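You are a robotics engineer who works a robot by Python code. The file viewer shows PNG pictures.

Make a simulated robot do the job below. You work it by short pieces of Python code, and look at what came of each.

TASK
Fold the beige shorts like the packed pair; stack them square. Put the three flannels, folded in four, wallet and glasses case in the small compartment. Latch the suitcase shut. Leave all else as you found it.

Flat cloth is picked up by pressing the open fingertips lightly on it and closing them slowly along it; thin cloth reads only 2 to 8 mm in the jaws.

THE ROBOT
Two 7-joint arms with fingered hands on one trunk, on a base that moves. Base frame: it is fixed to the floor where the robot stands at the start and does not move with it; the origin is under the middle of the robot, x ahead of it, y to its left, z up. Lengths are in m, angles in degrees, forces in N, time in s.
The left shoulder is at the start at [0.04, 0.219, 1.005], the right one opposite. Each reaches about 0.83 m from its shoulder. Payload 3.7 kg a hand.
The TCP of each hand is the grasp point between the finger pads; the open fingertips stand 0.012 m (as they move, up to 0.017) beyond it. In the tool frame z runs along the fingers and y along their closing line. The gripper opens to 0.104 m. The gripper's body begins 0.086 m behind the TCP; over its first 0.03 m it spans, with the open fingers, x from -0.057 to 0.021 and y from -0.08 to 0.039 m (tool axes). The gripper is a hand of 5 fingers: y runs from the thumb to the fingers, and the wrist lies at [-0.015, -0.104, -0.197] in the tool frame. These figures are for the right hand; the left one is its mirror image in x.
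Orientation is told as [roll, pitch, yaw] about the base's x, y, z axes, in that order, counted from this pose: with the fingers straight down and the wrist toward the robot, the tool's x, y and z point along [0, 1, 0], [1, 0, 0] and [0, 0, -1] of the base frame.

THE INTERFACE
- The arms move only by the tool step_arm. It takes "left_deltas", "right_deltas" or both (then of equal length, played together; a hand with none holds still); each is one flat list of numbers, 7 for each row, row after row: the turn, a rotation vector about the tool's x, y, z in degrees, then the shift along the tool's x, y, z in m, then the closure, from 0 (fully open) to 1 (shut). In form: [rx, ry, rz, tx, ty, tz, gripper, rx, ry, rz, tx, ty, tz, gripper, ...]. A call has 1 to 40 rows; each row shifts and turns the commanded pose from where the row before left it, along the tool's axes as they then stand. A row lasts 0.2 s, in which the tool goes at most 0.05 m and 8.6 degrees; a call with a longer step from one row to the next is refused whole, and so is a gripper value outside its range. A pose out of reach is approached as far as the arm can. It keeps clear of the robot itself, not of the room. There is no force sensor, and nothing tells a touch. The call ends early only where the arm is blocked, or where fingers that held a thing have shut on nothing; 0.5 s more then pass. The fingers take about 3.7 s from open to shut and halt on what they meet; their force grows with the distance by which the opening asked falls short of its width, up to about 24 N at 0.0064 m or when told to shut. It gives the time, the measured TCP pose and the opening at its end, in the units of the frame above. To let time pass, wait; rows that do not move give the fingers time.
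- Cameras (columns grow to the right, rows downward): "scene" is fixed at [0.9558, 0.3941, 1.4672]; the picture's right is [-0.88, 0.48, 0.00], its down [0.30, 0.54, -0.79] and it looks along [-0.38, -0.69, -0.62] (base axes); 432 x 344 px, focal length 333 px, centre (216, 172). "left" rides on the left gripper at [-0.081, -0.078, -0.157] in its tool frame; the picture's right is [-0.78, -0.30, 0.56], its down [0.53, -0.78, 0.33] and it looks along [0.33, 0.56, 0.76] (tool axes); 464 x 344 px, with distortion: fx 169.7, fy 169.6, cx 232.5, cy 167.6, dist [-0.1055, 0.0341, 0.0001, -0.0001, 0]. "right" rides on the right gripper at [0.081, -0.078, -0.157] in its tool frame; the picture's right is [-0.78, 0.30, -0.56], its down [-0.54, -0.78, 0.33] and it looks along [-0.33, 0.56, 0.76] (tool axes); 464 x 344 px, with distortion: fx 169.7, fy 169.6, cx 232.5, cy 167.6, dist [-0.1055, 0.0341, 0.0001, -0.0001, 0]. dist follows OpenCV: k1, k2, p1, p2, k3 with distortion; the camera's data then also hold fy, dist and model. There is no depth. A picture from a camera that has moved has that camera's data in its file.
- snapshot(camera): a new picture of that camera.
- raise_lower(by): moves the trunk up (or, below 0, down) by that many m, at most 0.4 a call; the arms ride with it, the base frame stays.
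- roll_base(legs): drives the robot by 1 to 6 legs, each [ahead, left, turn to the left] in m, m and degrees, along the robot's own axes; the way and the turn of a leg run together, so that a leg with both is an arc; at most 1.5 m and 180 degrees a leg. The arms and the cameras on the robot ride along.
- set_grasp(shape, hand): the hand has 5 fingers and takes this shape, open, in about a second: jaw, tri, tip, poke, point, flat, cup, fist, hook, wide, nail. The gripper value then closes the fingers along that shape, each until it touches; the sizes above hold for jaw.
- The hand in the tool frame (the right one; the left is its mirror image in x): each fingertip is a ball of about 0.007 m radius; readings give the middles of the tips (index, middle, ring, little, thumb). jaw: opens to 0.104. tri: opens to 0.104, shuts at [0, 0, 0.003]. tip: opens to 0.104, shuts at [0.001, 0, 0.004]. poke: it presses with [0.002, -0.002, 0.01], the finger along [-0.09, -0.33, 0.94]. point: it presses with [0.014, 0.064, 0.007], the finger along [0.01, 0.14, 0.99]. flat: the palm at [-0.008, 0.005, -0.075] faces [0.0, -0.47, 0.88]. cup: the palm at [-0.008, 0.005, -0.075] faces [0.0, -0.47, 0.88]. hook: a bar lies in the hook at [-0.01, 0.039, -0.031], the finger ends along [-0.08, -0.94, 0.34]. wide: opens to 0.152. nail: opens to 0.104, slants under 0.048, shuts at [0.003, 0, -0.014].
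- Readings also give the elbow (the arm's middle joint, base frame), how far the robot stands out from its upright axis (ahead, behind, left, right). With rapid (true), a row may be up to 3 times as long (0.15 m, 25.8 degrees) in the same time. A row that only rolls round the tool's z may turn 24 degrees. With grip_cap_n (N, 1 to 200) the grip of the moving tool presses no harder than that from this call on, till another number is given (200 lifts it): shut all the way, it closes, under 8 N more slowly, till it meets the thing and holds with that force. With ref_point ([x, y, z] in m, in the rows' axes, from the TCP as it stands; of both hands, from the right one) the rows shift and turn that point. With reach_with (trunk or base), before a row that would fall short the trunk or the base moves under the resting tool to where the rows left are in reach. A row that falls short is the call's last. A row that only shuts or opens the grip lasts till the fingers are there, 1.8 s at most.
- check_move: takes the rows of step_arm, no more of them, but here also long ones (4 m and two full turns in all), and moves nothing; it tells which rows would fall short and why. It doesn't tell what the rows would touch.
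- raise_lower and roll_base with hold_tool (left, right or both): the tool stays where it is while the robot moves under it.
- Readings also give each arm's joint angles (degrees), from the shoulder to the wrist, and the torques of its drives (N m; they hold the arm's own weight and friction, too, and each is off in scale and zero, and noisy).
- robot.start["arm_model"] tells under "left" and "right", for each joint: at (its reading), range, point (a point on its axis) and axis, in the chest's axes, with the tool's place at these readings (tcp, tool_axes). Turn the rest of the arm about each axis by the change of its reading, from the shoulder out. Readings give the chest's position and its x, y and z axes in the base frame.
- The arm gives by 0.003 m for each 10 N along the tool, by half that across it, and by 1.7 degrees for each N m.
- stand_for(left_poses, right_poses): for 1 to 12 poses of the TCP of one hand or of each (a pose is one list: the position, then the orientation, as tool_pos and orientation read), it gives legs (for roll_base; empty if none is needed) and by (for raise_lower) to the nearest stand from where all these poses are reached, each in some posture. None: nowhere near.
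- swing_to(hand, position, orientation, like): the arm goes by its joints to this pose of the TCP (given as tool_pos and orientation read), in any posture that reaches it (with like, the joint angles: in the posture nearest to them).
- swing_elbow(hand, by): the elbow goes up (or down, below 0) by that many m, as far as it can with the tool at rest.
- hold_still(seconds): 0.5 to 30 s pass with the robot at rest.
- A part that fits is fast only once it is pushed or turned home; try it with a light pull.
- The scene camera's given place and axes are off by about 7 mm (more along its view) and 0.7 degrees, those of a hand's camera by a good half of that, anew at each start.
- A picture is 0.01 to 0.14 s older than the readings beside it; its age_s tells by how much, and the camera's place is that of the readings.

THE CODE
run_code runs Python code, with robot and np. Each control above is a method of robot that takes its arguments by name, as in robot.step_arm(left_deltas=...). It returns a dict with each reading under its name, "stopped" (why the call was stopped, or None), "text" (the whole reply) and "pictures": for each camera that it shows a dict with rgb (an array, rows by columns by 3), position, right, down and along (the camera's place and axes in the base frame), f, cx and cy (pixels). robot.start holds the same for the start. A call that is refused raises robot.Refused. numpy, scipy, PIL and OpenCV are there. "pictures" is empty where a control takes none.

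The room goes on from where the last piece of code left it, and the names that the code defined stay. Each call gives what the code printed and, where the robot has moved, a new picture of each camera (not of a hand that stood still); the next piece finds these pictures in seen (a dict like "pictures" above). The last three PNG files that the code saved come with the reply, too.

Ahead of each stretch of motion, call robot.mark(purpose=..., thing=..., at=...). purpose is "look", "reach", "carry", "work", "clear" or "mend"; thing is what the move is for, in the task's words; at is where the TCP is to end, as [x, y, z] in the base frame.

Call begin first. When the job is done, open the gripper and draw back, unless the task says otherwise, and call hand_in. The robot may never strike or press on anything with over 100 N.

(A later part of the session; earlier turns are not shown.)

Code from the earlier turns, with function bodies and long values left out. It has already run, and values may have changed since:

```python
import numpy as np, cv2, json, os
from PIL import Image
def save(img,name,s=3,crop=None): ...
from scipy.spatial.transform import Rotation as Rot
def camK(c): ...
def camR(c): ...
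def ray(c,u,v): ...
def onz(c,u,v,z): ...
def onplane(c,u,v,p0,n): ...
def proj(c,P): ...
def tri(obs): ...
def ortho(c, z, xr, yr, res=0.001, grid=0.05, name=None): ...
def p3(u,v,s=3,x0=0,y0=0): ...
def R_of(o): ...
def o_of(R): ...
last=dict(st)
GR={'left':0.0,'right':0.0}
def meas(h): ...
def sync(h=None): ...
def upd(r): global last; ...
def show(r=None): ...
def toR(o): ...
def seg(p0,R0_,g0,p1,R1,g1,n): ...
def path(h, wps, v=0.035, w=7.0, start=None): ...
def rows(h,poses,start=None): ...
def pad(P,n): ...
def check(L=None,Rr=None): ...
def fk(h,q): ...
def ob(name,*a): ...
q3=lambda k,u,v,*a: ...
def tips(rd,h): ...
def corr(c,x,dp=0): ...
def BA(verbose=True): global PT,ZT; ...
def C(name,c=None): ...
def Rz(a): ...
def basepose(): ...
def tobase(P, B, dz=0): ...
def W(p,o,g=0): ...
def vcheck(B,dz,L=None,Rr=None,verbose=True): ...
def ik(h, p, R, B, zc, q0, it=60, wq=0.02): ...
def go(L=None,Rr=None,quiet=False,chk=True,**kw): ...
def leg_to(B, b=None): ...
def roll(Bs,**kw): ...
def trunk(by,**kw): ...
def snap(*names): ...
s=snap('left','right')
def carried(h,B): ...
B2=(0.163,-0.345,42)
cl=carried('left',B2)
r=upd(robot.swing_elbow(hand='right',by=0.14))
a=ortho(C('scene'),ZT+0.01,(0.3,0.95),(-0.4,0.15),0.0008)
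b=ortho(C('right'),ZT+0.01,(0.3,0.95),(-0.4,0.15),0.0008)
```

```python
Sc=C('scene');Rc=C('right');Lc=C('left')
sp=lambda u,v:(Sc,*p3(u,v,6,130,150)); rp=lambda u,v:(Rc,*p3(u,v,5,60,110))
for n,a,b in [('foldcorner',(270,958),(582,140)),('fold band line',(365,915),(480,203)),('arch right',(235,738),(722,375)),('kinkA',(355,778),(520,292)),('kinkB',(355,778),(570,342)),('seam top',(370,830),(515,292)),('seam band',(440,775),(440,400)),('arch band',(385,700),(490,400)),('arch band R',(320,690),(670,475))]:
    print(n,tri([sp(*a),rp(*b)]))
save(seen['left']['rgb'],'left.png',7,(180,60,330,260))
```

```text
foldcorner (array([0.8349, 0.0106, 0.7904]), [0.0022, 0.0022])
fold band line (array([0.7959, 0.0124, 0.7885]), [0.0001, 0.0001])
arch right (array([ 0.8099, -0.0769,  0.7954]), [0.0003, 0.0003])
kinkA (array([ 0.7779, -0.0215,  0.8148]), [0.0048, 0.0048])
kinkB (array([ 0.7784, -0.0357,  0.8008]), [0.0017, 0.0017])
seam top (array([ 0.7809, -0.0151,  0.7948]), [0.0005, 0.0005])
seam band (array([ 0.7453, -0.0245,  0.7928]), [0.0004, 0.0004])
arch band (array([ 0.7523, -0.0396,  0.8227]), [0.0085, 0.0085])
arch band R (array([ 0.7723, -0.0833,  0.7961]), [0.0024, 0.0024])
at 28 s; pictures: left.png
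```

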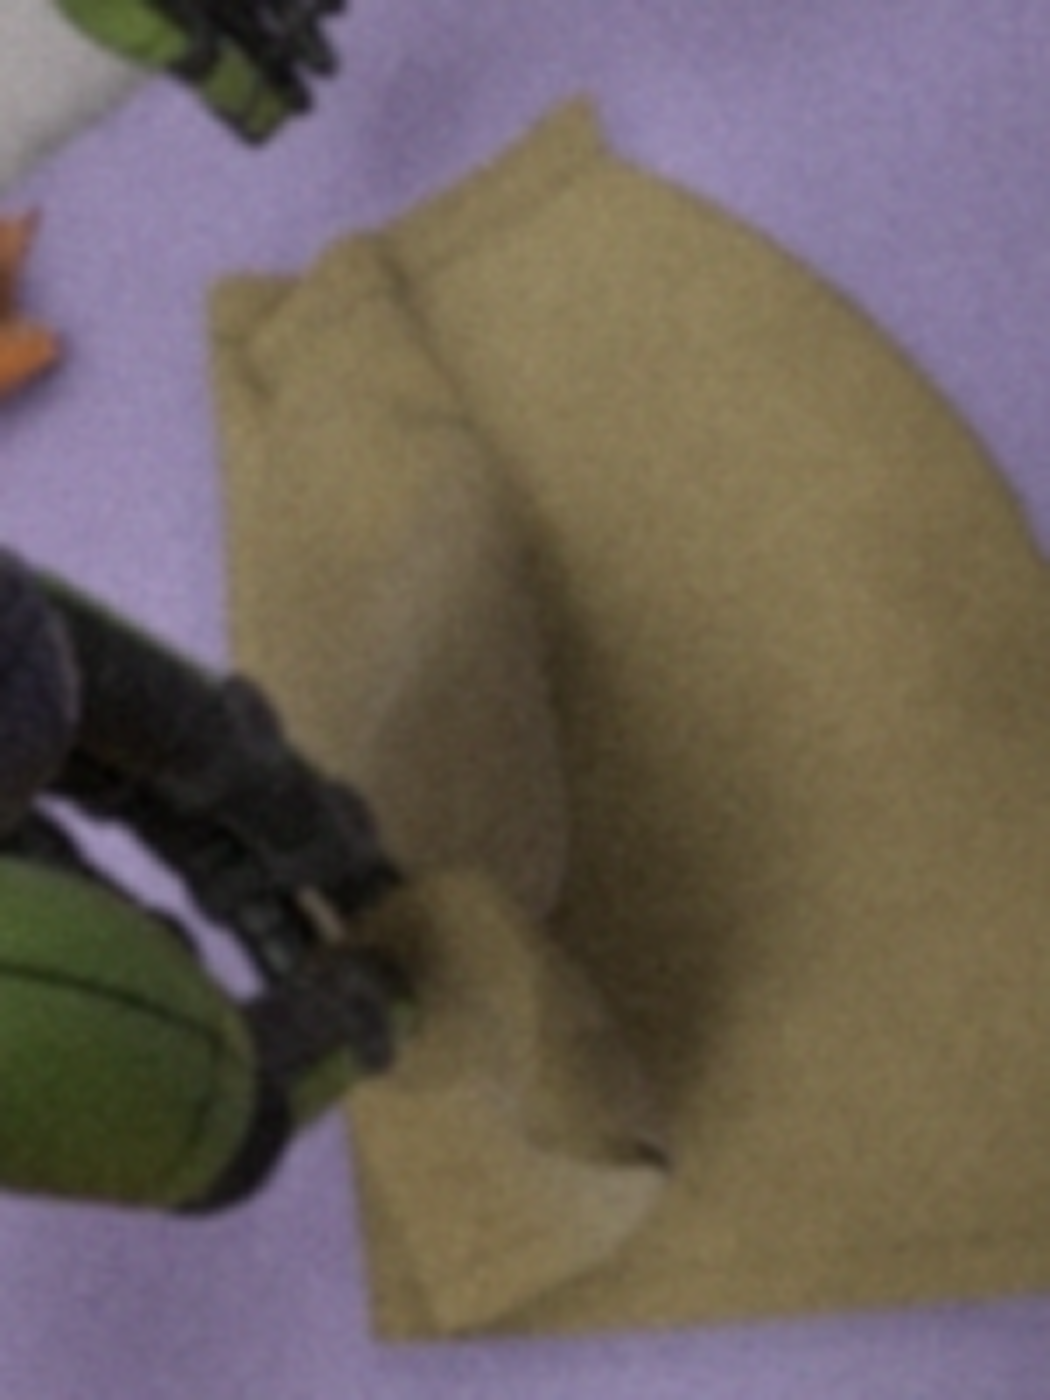

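```python
robot.mark(purpose='mend',thing='the beige shorts',at=[0.758,-0.034,0.794])
Rr=path('right',[([0.758,-0.034,0.85],[0,0,95],0.55,12),([0.758,-0.034,0.794],None,0.55,4)])
r=go(None,Rr)
save(seen['scene']['rgb'],'a.png',8,(130,200,270,330));save(seen['right']['rgb'],'right.png',6,(130,110,320,290))
```

```text
t 31.6 stopped: None
left [ 0.4243 -0.1473  0.9552] [0.0, 0.1, 14.5] w 0.0056 q [86.4, 17.1, -76.0, 134.0, 59.0, -99.2, 82.7] elb [0.2249, 0.112, 1.092]
right [ 0.7576 -0.0339  0.7937] [0.2, 0.2, 95.0] w 0.0462 q [75.0, 28.4, -81.4, 50.7, 102.1, -52.3, -40.3] elb [0.6349, -0.389, 1.0352]
base [0.1602, -0.34, 42.4] chest [0.1645, -0.3384, 1.1058] [-0.344, 0.128]
right err [-0.0004  0.0001 -0.0003] tips [[0.0062, 0.0298, 0.0042], [-0.0111, 0.0293, 0.0045], [-0.0281, 0.0308, -0.0001], [-0.043, 0.0326, -0.0113], [0.0, -0.0325, 0.0038]] tq [19.28, 1.47, 4.64, 1.53, 0.2, 0.68, 0.07]
at 32 s; pictures: scene, right, a.png, right.png
```

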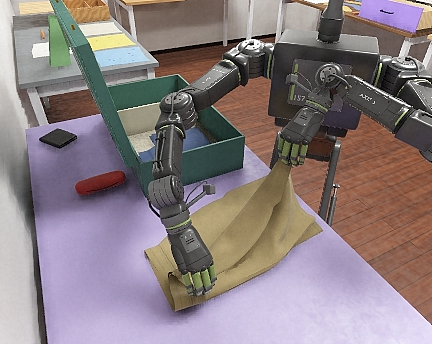

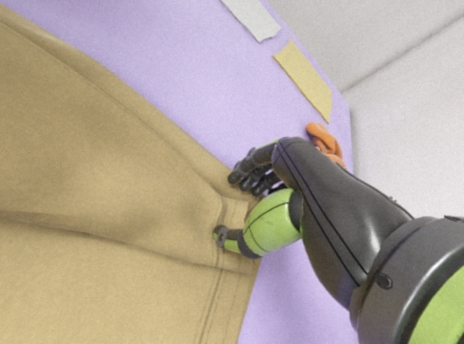

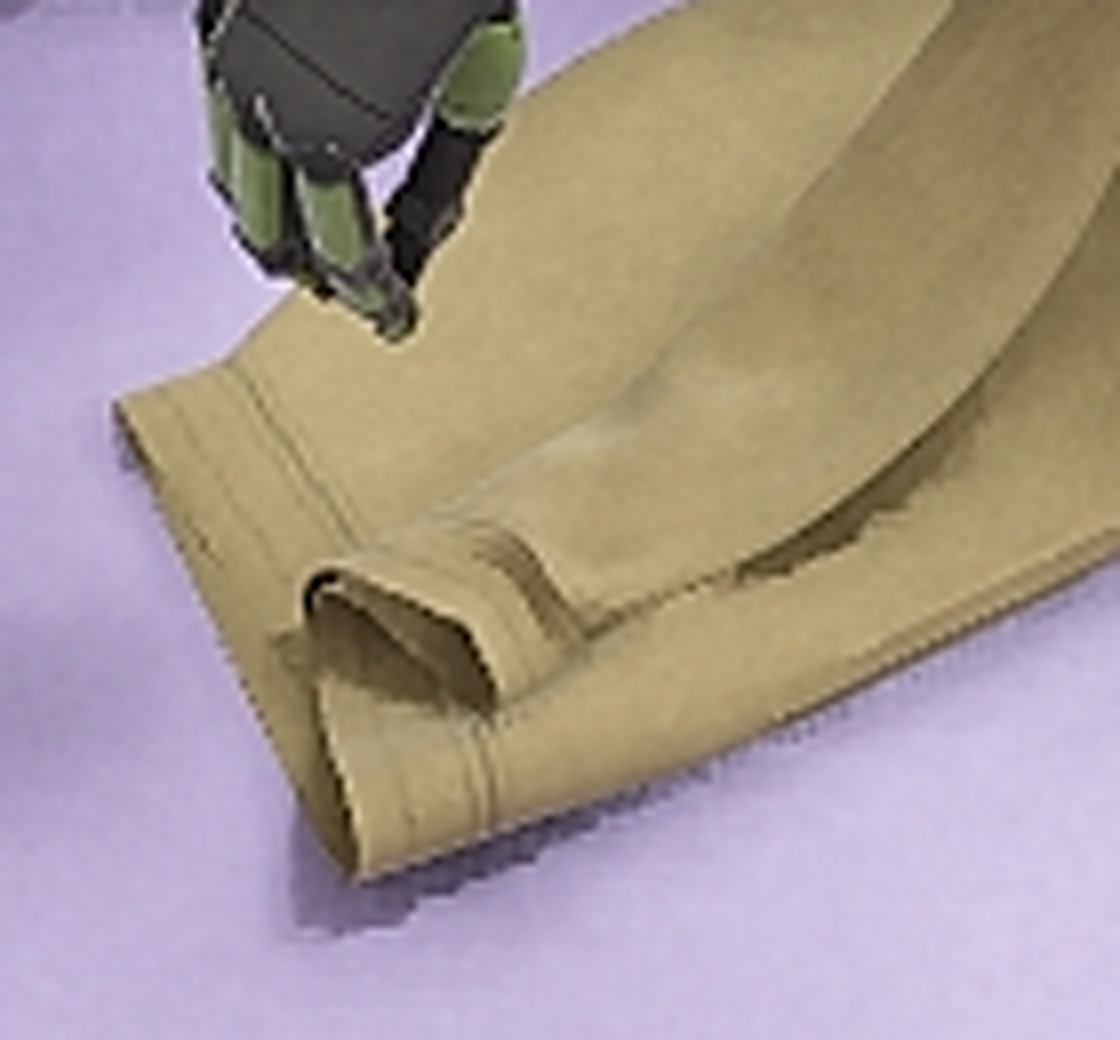

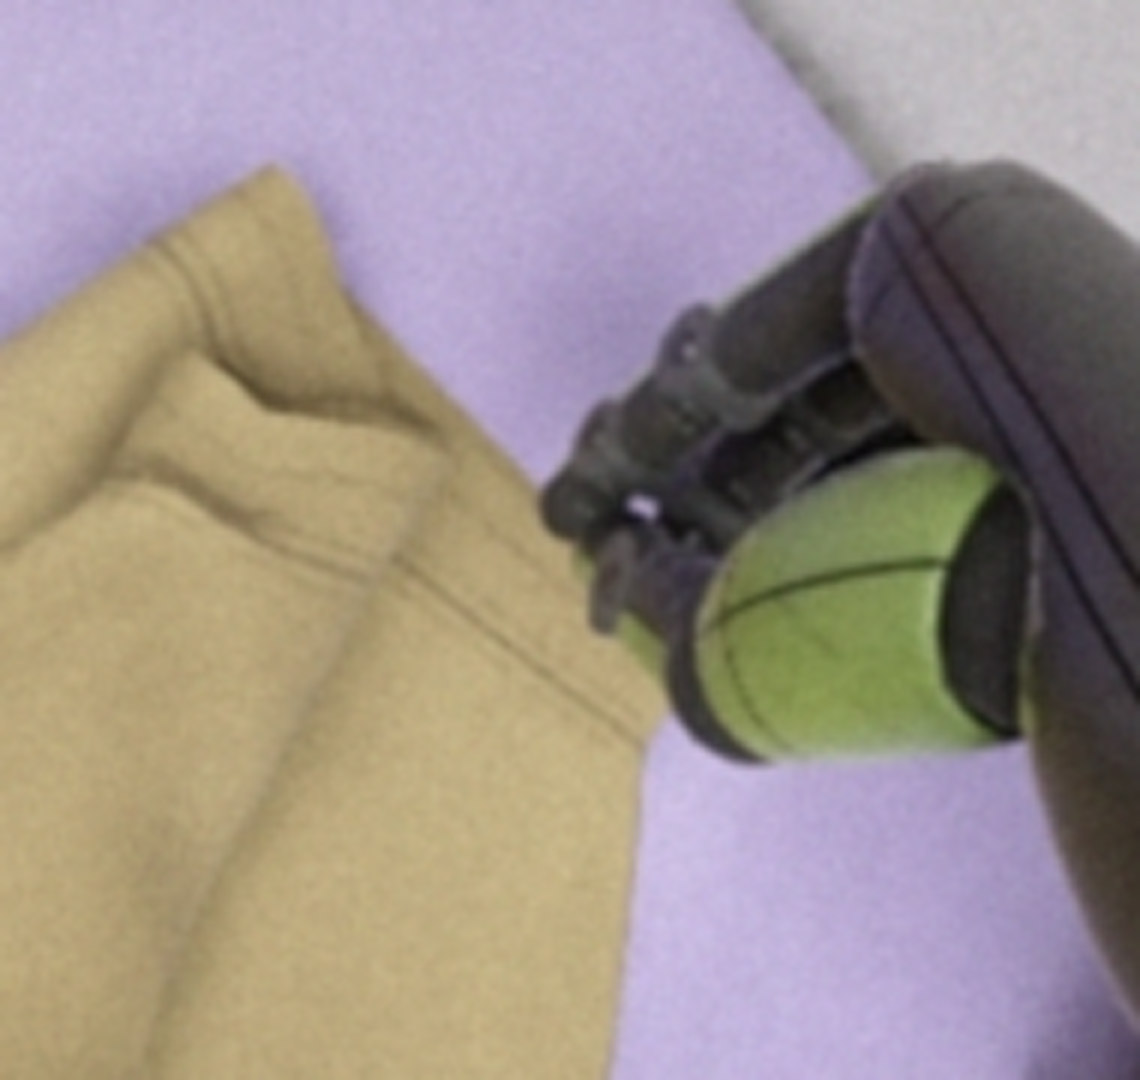

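```python
save(seen['scene']['rgb'],'a.png',8,(130,200,270,330));save(seen['right']['rgb'],'right.png',6,(130,110,320,290))
```

```text
at 32 s; pictures: a.png, right.png
```

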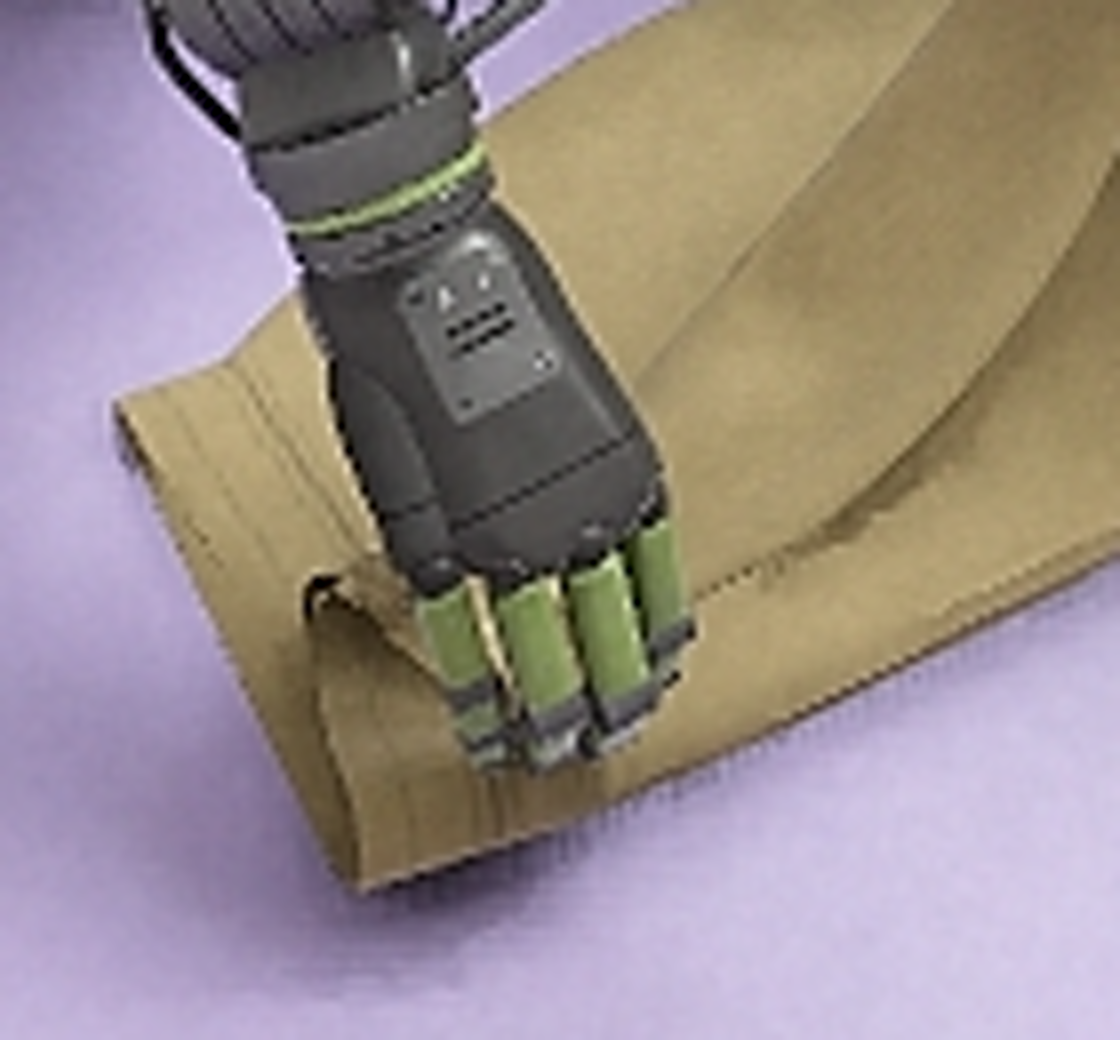

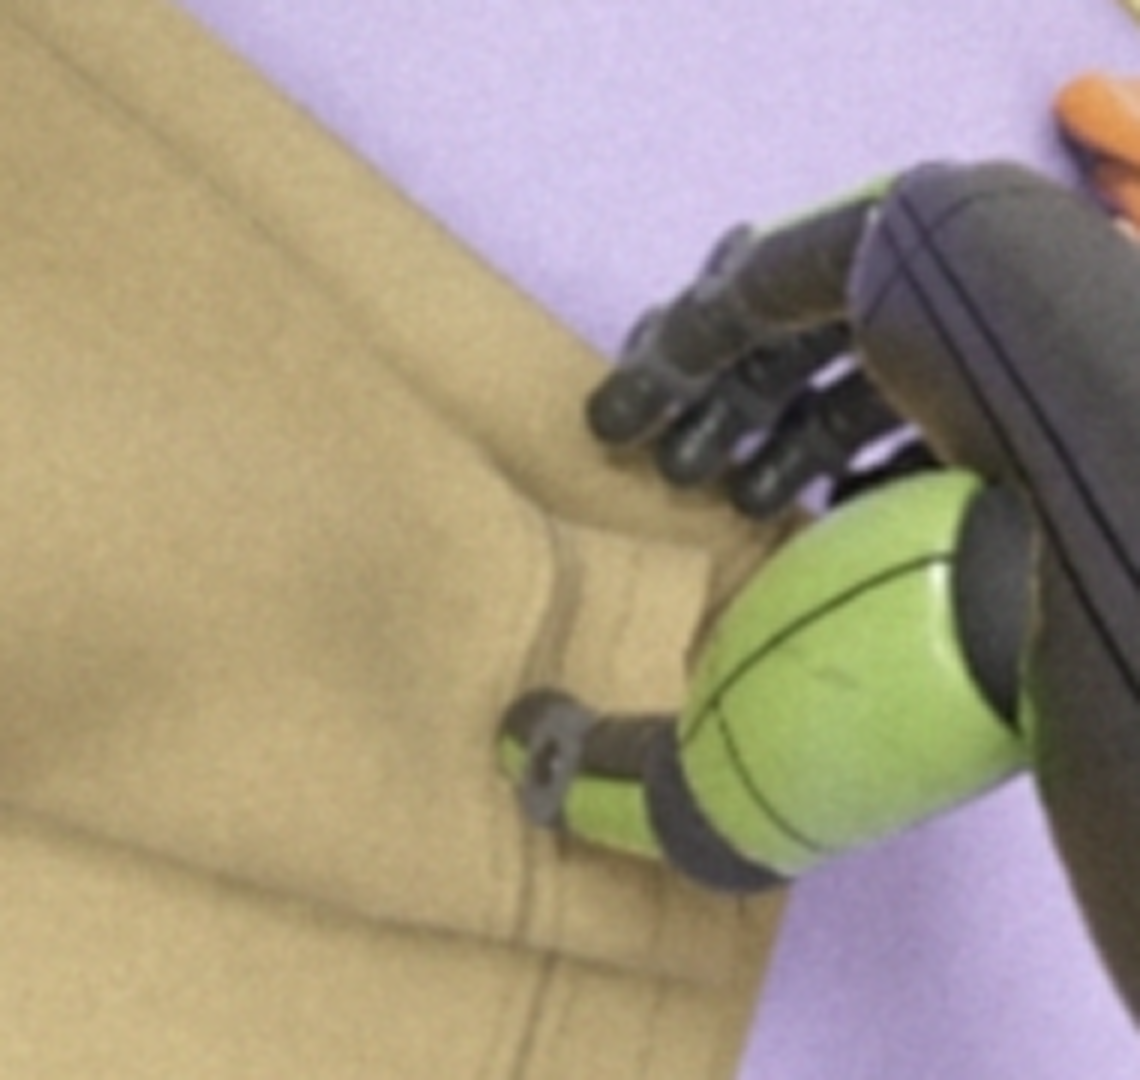

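```python
robot.mark(purpose='mend',thing='the beige shorts',at=[0.762,-0.06,0.83])
Rr=path('right',[([0.758,-0.038,0.789],None,0.7,4),([0.758,-0.043,0.788],None,1,8),(None,None,1,2)])
r=go(None,Rr)
s=snap('right');save(s['right']['rgb'],'right.png',6,(130,110,320,290))
if r['right_gripper_width']>0.002:
    r=go(None,path('right',[([0.764,-0.062,0.835],None,1,4)]))
    s=snap('right','scene');save(s['right']['rgb'],'right2.png',6,(130,110,320,290));save(s['scene']['rgb'],'a.png',6,(130,150,340,330))
```

```text
STOPPED stopped in row 4 (right hand): the held thing left the tool; the commanded pose is now the measured one ['stopped in row 4 (right hand): the held thing left the tool; the commanded pose is now the measured one']
t 33.0 stopped: stopped in row 4 (right hand): the held thing left the tool; the commanded pose is now the measured one
left [ 0.4243 -0.1473  0.9551] [0.0, 0.1, 14.5] w 0.0056 q [86.4, 17.1, -76.0, 134.0, 59.0, -99.2, 82.7] elb [0.2249, 0.112, 1.092]
right [ 0.7578 -0.0375  0.7894] [0.1, 0.1, 95.0] w 0.0287 q [74.4, 29.0, -81.3, 51.4, 101.9, -51.9, -40.4] elb [0.635, -0.3919, 1.032]
base [0.1602, -0.34, 42.4] chest [0.1645, -0.3384, 1.1058] [-0.344, 0.128]
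Traceback (most recent call last):
  File "code26", line 4, in <module>
    r=go(None,Rr)
  File "code12", line 18, in go
    print('STOPPED',r['stopped'],odd); show(r); sync(); raise RuntimeError('stopped')
                                                        ^^^^^^^^^^^^^^^^^^^^^^^^^^^^^
RuntimeError: stopped
at 33 s; pictures: scene, right
```

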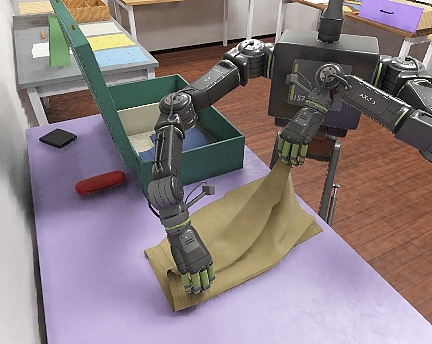

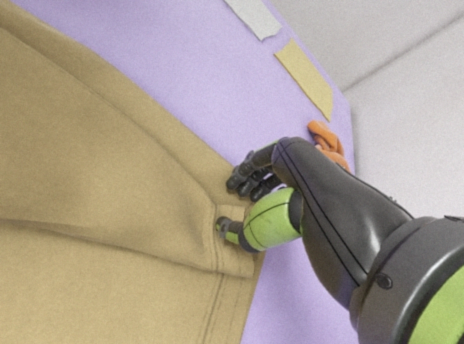

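```python
save(seen['right']['rgb'],'right.png',8,(170,140,310,290))
print(last['right_fingertips'],last['right_joint torques'])
```

```text
[[0.0063, 0.0227, 0.004], [-0.0108, 0.0225, 0.0035], [-0.0275, 0.0231, 0.0001], [-0.0434, 0.0258, -0.0121], [-0.0006, -0.0224, 0.0028]] [18.51, 0.75, 4.84, 1.22, 0.32, 0.62, 0.02]
at 33 s; pictures: right.png
```

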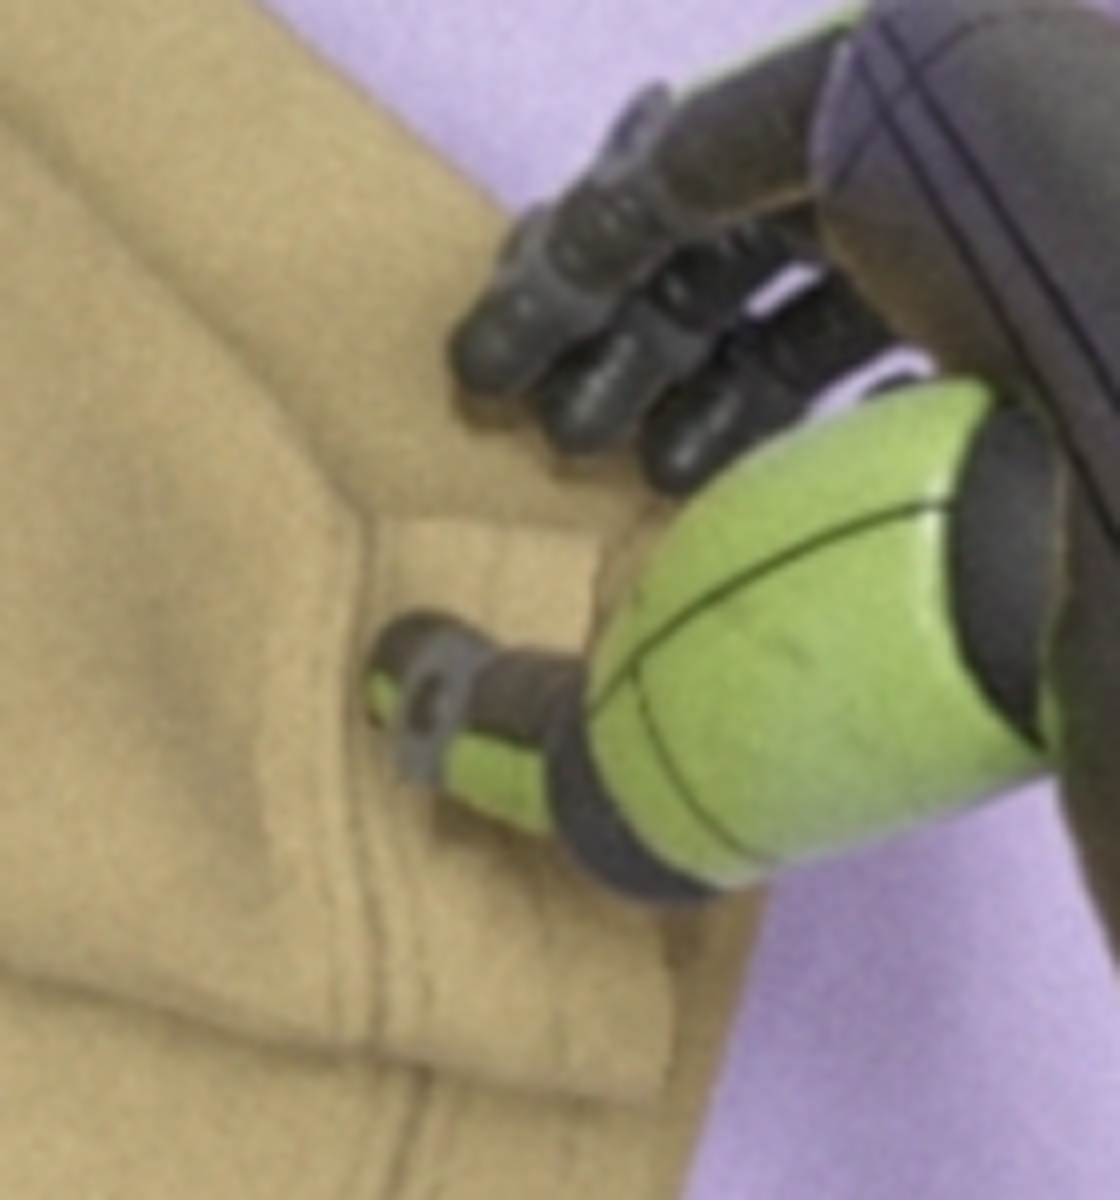

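```python
GR['right']=0.72
robot.mark(purpose='mend',thing='the beige shorts',at=[0.759,-0.05,0.785])
Rr=path('right',[([0.7585,-0.043,0.785],None,0.84,4),([0.759,-0.050,0.785],None,1,5),(None,None,1,2)])
r=go(None,Rr)
s=snap('right');save(s['right']['rgb'],'right.png',8,(170,140,310,290))
```

```text
t 35.8 stopped: None
left [ 0.4243 -0.1473  0.9551] [0.0, 0.1, 14.5] w 0.0056 q [86.4, 17.1, -76.0, 134.0, 59.0, -99.2, 82.7] elb [0.2249, 0.112, 1.092]
right [ 0.7594 -0.0491  0.7848] [0.1, 0.1, 95.0] w 0.0 q [73.6, 31.2, -81.1, 53.8, 101.6, -51.5, -40.3] elb [0.638, -0.405, 1.0301]
base [0.1602, -0.34, 42.4] chest [0.1645, -0.3385, 1.1058] [-0.344, 0.128]
right err [ 0.0004  0.0009 -0.0002] tips [[0.0072, 0.0052, 0.0061], [-0.0104, 0.003, 0.0054], [-0.029, -0.0008, -0.0004], [-0.0434, 0.002, -0.0124], [0.001, -0.0044, 0.0036]] tq [18.87, 0.83, 4.69, 1.16, 0.29, 0.5, -0.03]
at 36 s; pictures: scene, right, right.png
```

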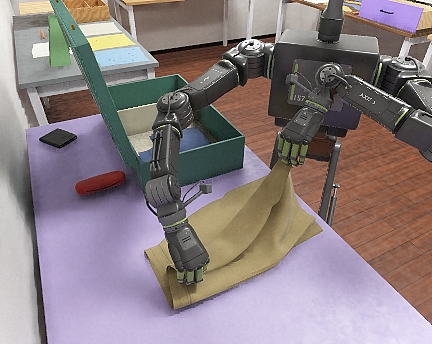

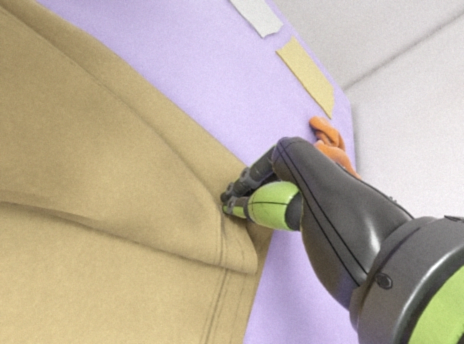

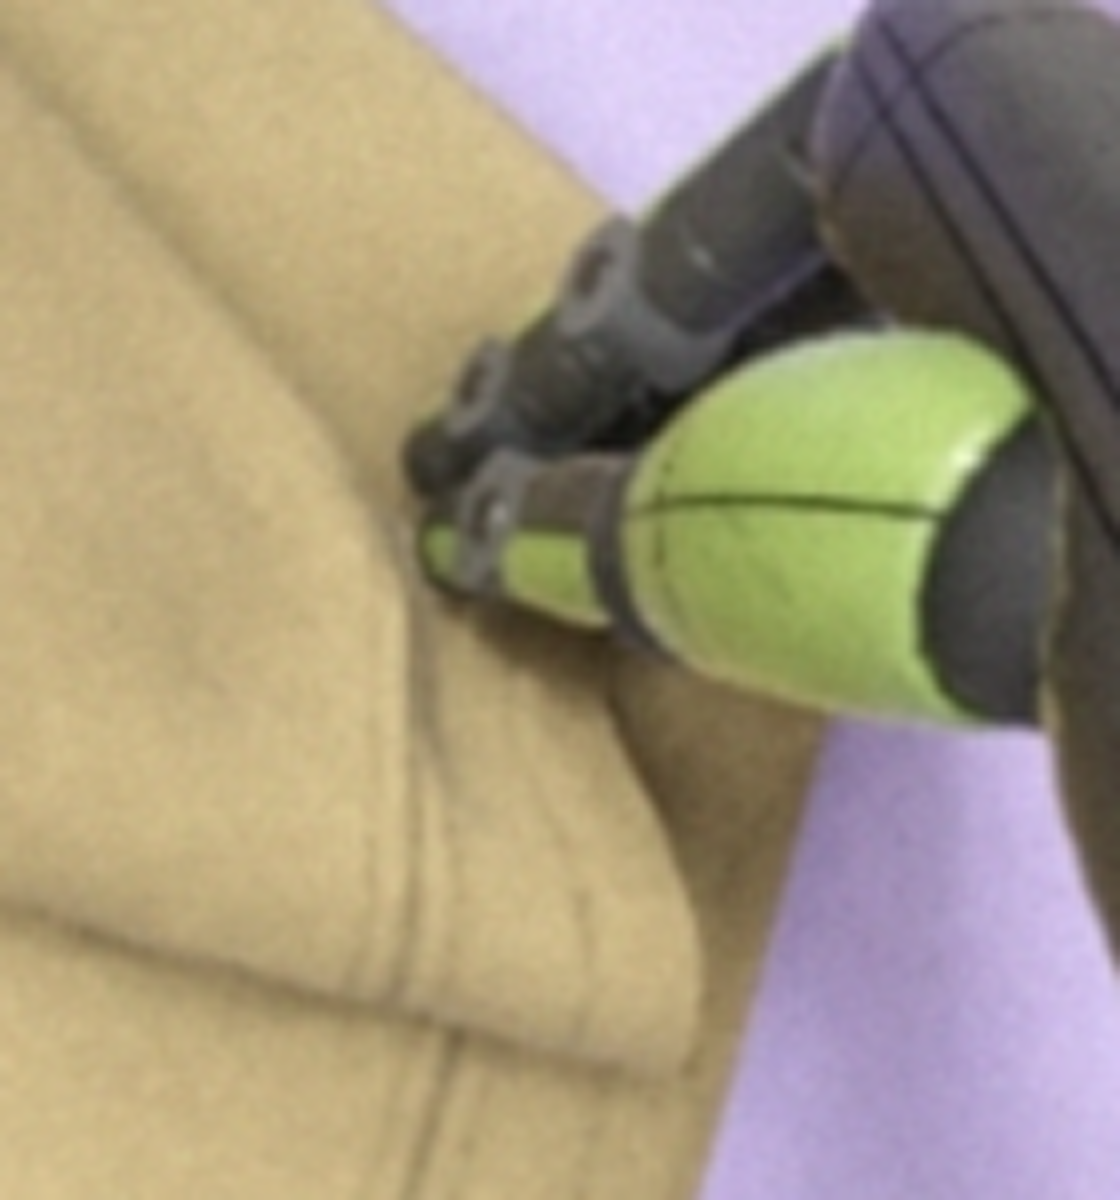

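```python
save(seen['right']['rgb'],'right.png',4,(0,0,290,300));save(seen['scene']['rgb'],'a.png',6,(130,150,340,330))
```

```text
at 36 s; pictures: right.png, a.png
```

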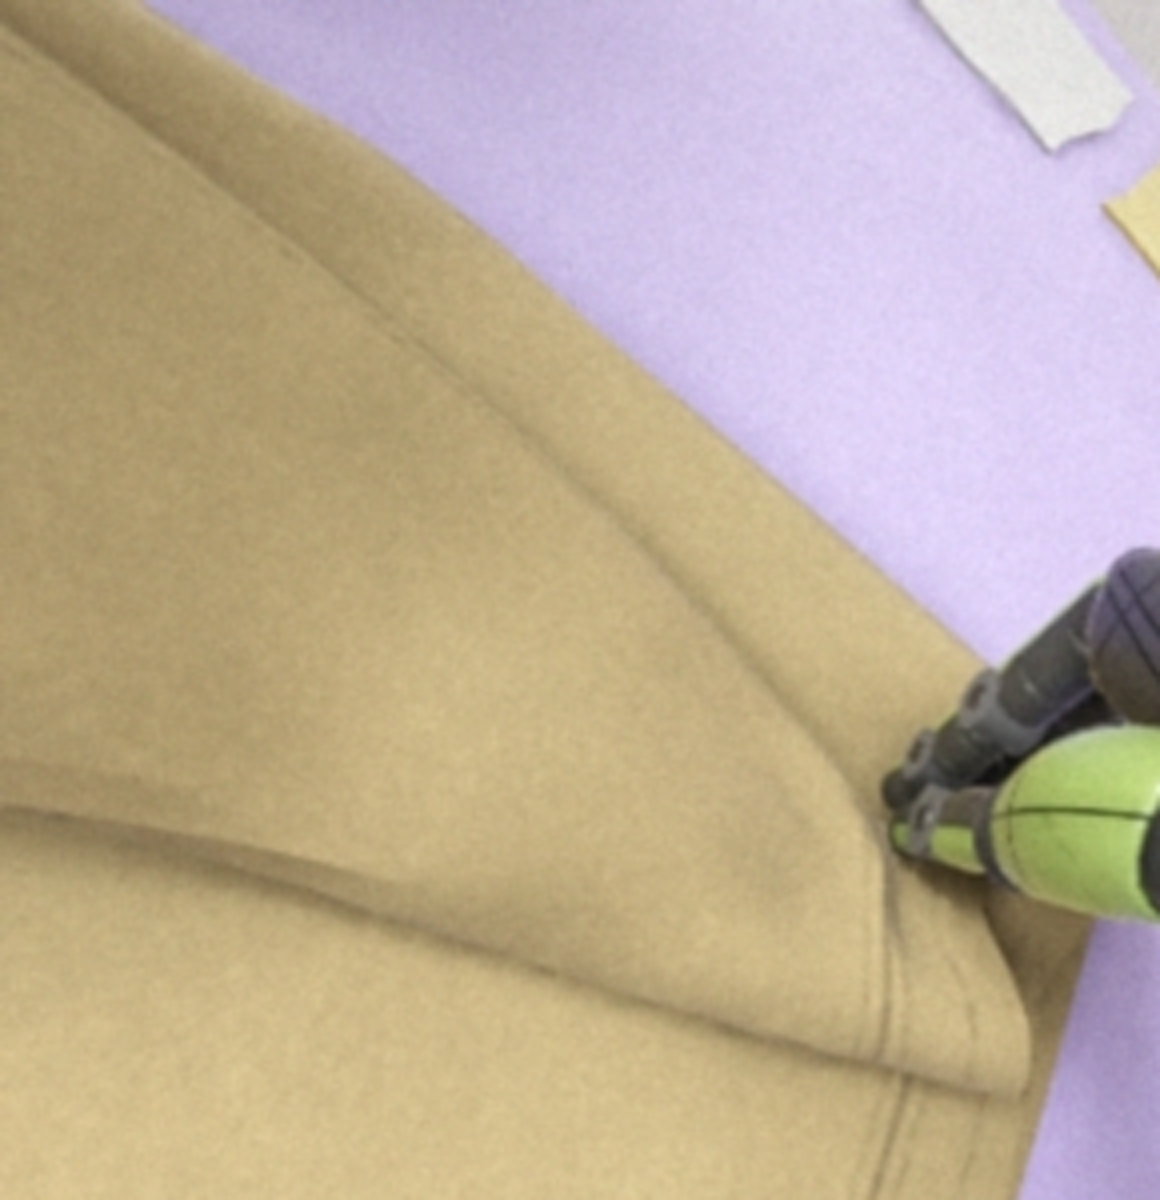

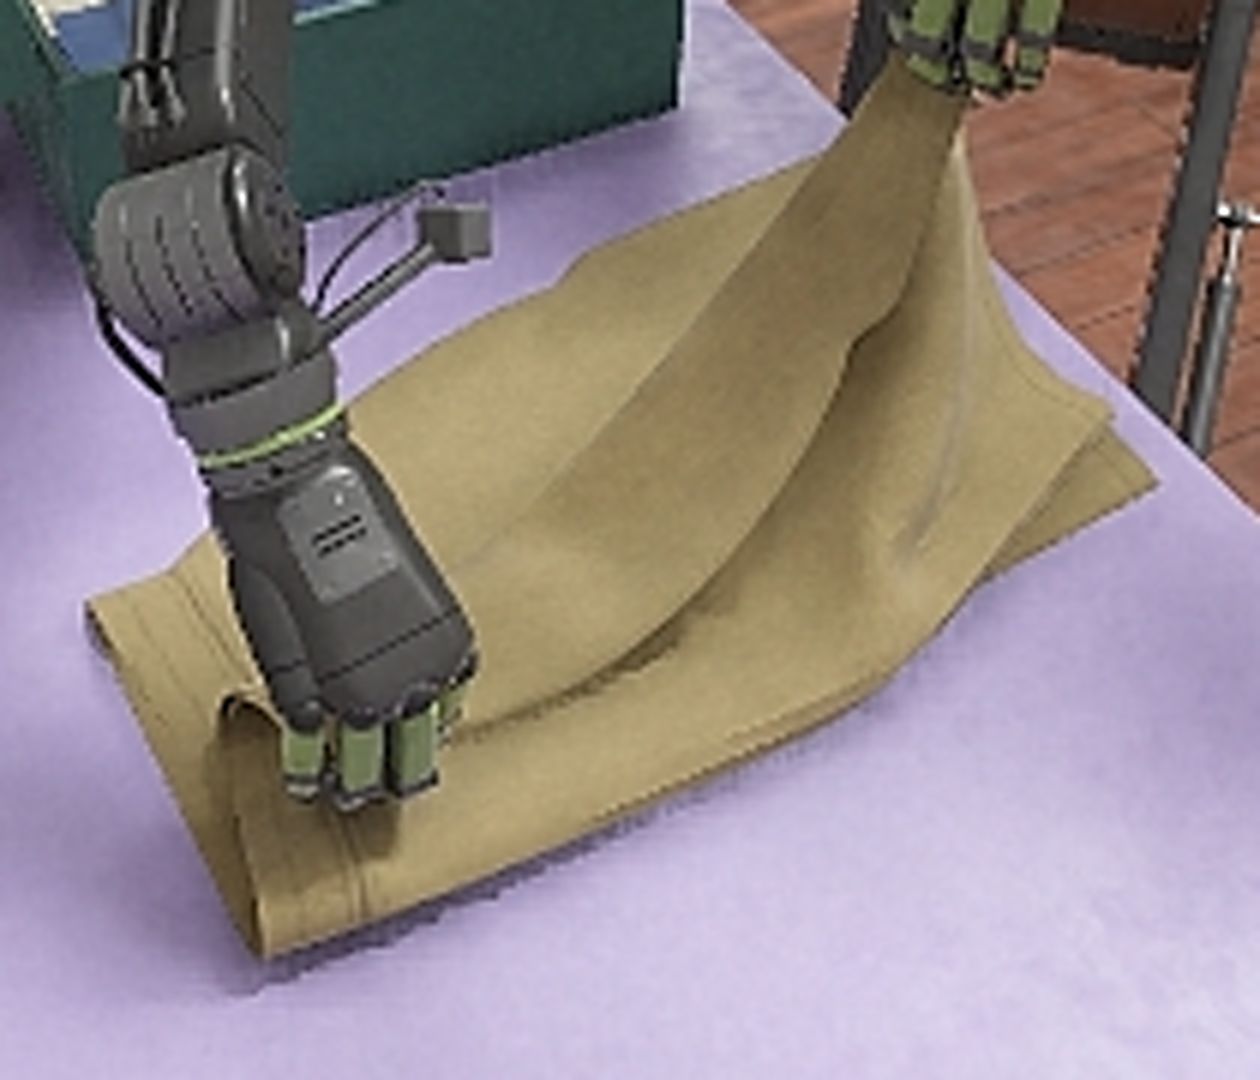

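```python
def curve3d(c1,pts1,c2,pts2):
    pts2=np.array(pts2,float); t=np.linspace(0,len(pts2)-1,300); D=np.stack([np.interp(t,np.arange(len(pts2)),pts2[:,i]) for i in (0,1)],1)
    out=[]
    for u,v in pts1:
        best=min((tri([(c1,u,v),(c2,*d)]) for d in D),key=lambda a:a[1][0]); out.append(best); print(best)
    return out
Sc=C('scene');Rc=C('right')
seamS=[p3(u,v,6,130,150) for u,v in [(470,730),(520,712),(570,688),(620,658),(680,610),(740,540),(800,450)]]
seamR=[p3(u,v,4) for u,v in [(880,835),(830,770),(730,635),(640,535),(520,420),(380,305),(230,195),(110,100),(0,18)]]
curve3d(Sc,seamS,Rc,seamR);
bendS=[p3(u,v,6,130,150) for u,v in [(480,558),(540,495),(620,415),(700,320)]]
bendR=[p3(u,v,4) for u,v in [(1025,1090),(880,1058),(700,1005),(520,950),(330,880),(150,825),(0,795)]]
curve3d(Sc,bendS,Rc,bendR);
```

```text
(array([ 0.7202, -0.0481,  0.7763]), [0.0001, 0.0001])
(array([ 0.6997, -0.0434,  0.7805]), [0.0002, 0.0002])
(array([ 0.6778, -0.0405,  0.7859]), [0.0001, 0.0001])
(array([ 0.6548, -0.0395,  0.7923]), [0.0001, 0.0001])
(array([ 0.6244, -0.042 ,  0.8026]), [0.0001, 0.0001])
(array([ 0.5895, -0.0514,  0.8177]), [0.0001, 0.0001])
(array([ 0.5594, -0.0616,  0.8361]), [0.0091, 0.0091])
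(array([ 0.6737, -0.1265,  0.7749]), [0.0001, 0.0001])
(array([ 0.64  , -0.1329,  0.7921]), [0.0001, 0.0001])
(array([ 0.6172, -0.1329,  0.8199]), [0.0173, 0.0173])
(array([ 0.6142, -0.122 ,  0.873 ]), [0.0421, 0.0421])
at 36 s; pictures: none, as the robot has not moved
```

```python
def Rx(a): return Rot.from_euler('x',a,degrees=True).as_matrix()
def Ry(a): return Rot.from_euler('y',a,degrees=True).as_matrix()
def atF(F,R,g,h='right'):  # TCP for a given place of the finger tips (index/middle)
    return np.array(F,float)-R@np.array([-0.002 if h=='right' else 0.002,0.007+0.052*(1-g),0.004])
def atT(T,R,g):  # TCP for a given place of the thumb tip
    return np.array(T,float)-R@np.array([0,-0.008-0.052*(1-g),0.003])
Rs=Rx(-30)@R_of([0,0,92]); g=0.35
robot.mark(purpose='mend',thing='the beige shorts',at=[float(x) for x in atF([0.617,-0.068,0.793],Rs,g)])
Rr=path('right',[([0.755,-0.04,0.83],None,0.9,2),(atF([0.63,-0.008,0.835],Rs,g),Rs,g,8),(atF([0.617,-0.010,0.789],Rs,g),Rs,g,3),(atF([0.617,-0.068,0.792],Rs,g),Rs,g,4)])
r=go(None,Rr)
s=snap('right','scene');save(s['right']['rgb'],'right.png',6,(110,110,320,300));save(s['scene']['rgb'],'a.png',6,(130,150,340,330))
```

```text
t 39.8 stopped: None
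left [ 0.4241 -0.1473  0.9552] [0.0, 0.1, 14.4] w 0.0056 q [86.5, 17.1, -75.9, 134.0, 59.1, -99.2, 82.6] elb [0.2249, 0.112, 1.092]
right [ 0.6163 -0.1018  0.8163] [1.1, 29.9, 92.3] w 0.0667 q [87.1, 28.6, -97.7, 82.1, 89.0, -73.5, 4.0] elb [0.641, -0.384, 1.089]
base [0.1602, -0.34, 42.4] chest [0.1641, -0.3386, 1.1054] [-0.344, 0.128]
right err [-0.0001 -0.0004  0.0004] tips [[0.0063, 0.0409, 0.0045], [-0.0112, 0.0415, 0.0038], [-0.0283, 0.0403, 0.0001], [-0.0432, 0.0433, -0.013], [0.0003, -0.0421, 0.0022]] tq [17.29, 0.24, 5.87, 0.62, 0.08, 0.19, -0.06]
at 40 s; pictures: scene, right, right.png, a.png
```

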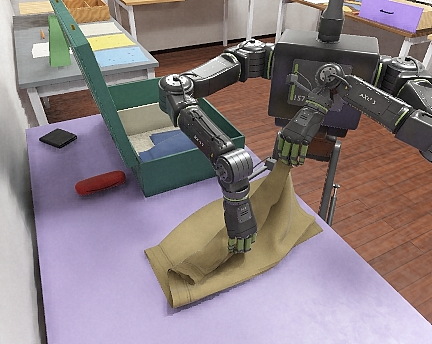

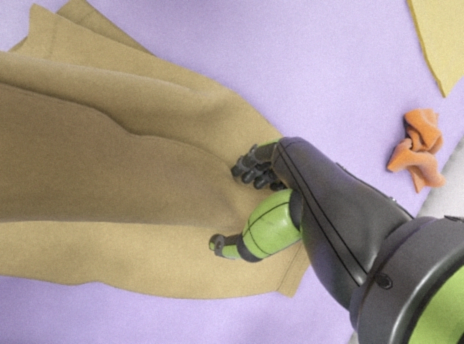

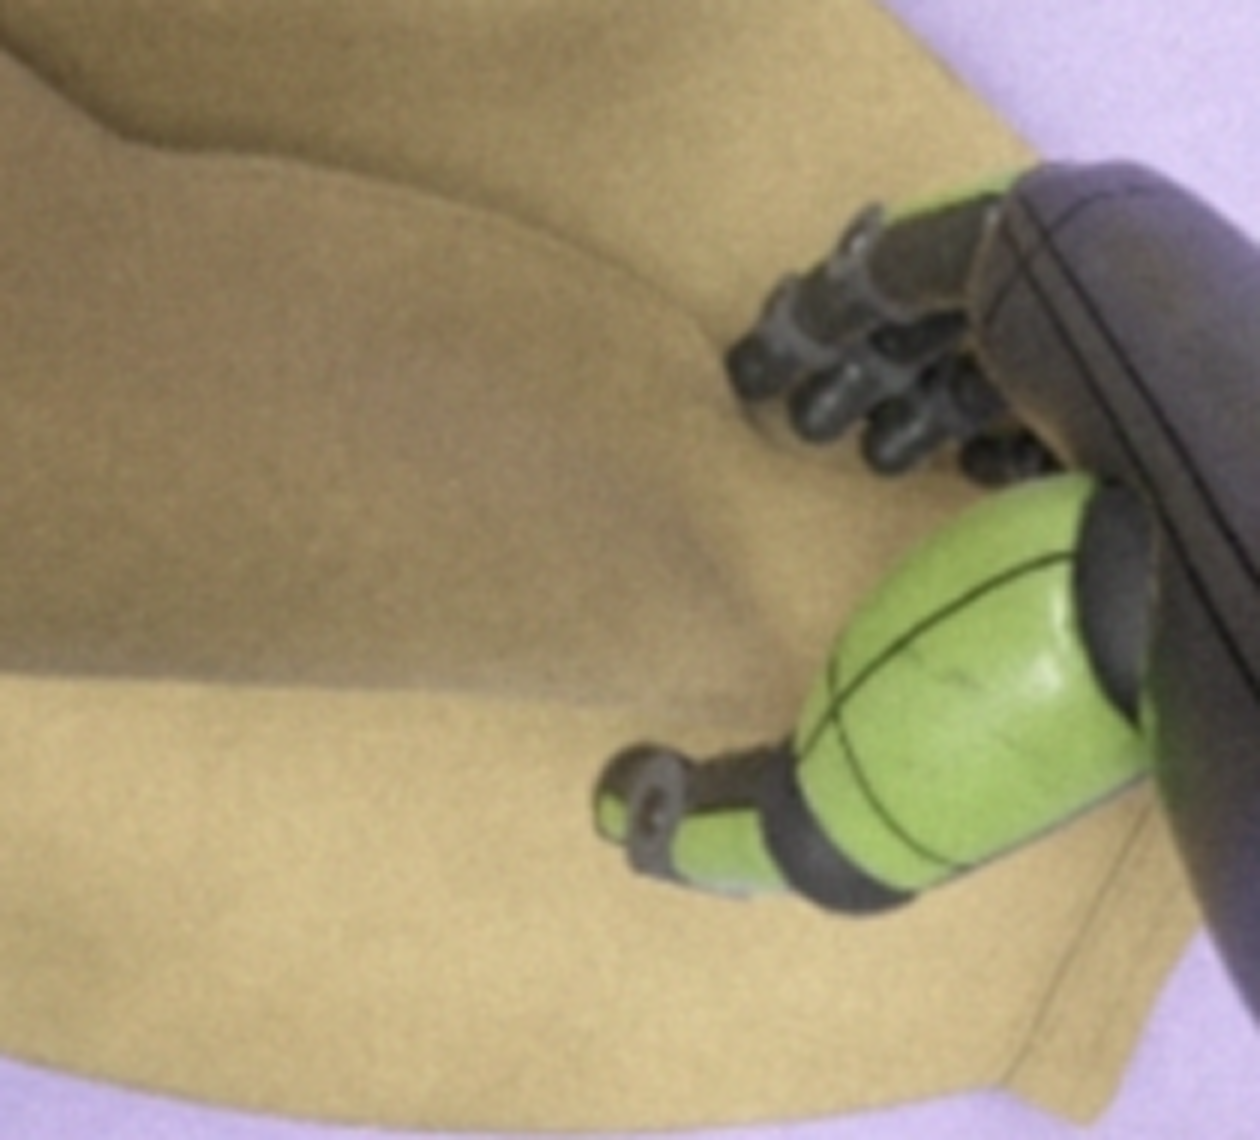

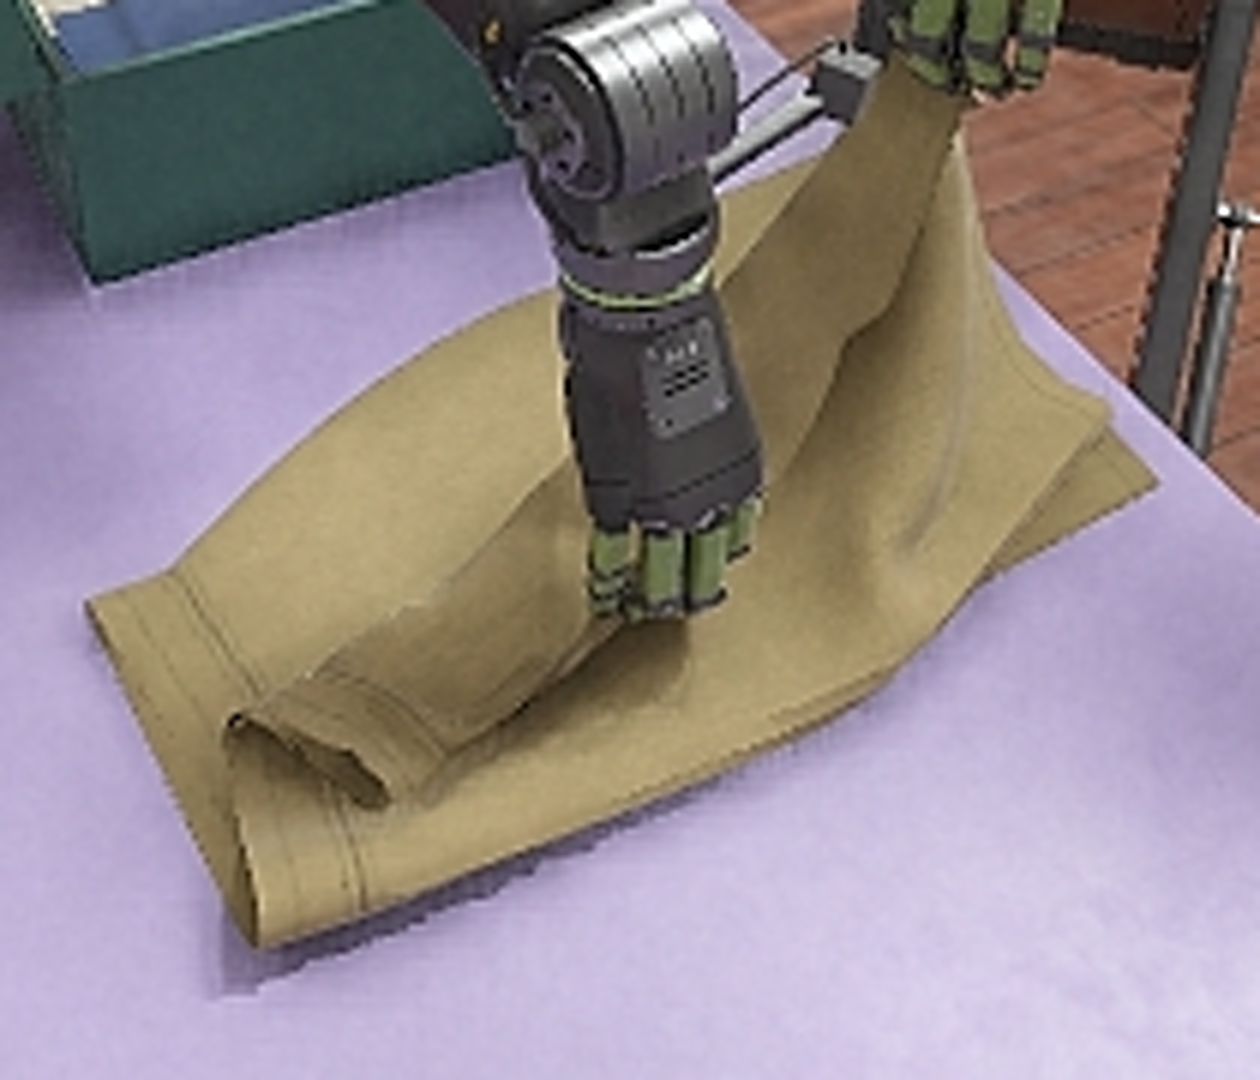

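```python
robot.mark(purpose='work',thing='the beige shorts',at=[0.428,-0.272,0.792])
Rr=path('right',[(atF([0.617,-0.072,0.781],Rs,g),Rs,g,2),(atF([0.622,-0.265,0.779],Rs,g),Rs,g,14)])
L=path('left',[(None,None,1,1),([0.428,-0.235,0.875],[5,3,8],1,7),([0.428,-0.272,0.795],[8,5,3],1,7)])
r=go(L,Rr)
s=snap('right','scene');save(s['right']['rgb'],'right.png',3);save(s['scene']['rgb'],'a.png',6,(130,150,340,330))
```

```text
t 43.6 stopped: None
left [ 0.4279 -0.272   0.7952] [8.2, 4.8, 2.9] w 0.0056 q [60.1, -5.5, -95.8, 119.6, 28.5, -103.8, 73.9] elb [0.281, -0.006, 0.9491]
right [ 0.6207 -0.299   0.8036] [0.8, 29.9, 92.2] w 0.0667 q [86.7, 63.6, -101.6, 115.4, 82.5, -70.4, 2.8] elb [0.6388, -0.5758, 1.094]
base [0.1602, -0.34, 42.4] chest [0.164, -0.3403, 1.1066] [-0.344, 0.128]
left err [-0.0001  0.      0.0002] tips [[-0.0077, 0.0122, 0.004], [0.0097, 0.0105, 0.0033], [0.0272, 0.005, 0.0], [0.0422, 0.0083, -0.0123], [-0.0033, -0.0034, 0.001]] tq [9.71, -3.53, 5.1, 3.52, -0.63, 0.3, 0.19]
right err [-0.0007 -0.0006  0.0007] tips [[0.0065, 0.0407, 0.0034], [-0.0113, 0.0406, 0.0038], [-0.0283, 0.0403, 0.0001], [-0.0432, 0.0433, -0.013], [0.0003, -0.0421, 0.0022]] tq [11.36, 0.48, 5.51, 0.58, 0.04, 0.21, -0.04]
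at 44 s; pictures: scene, right, left, right.png, a.png
```

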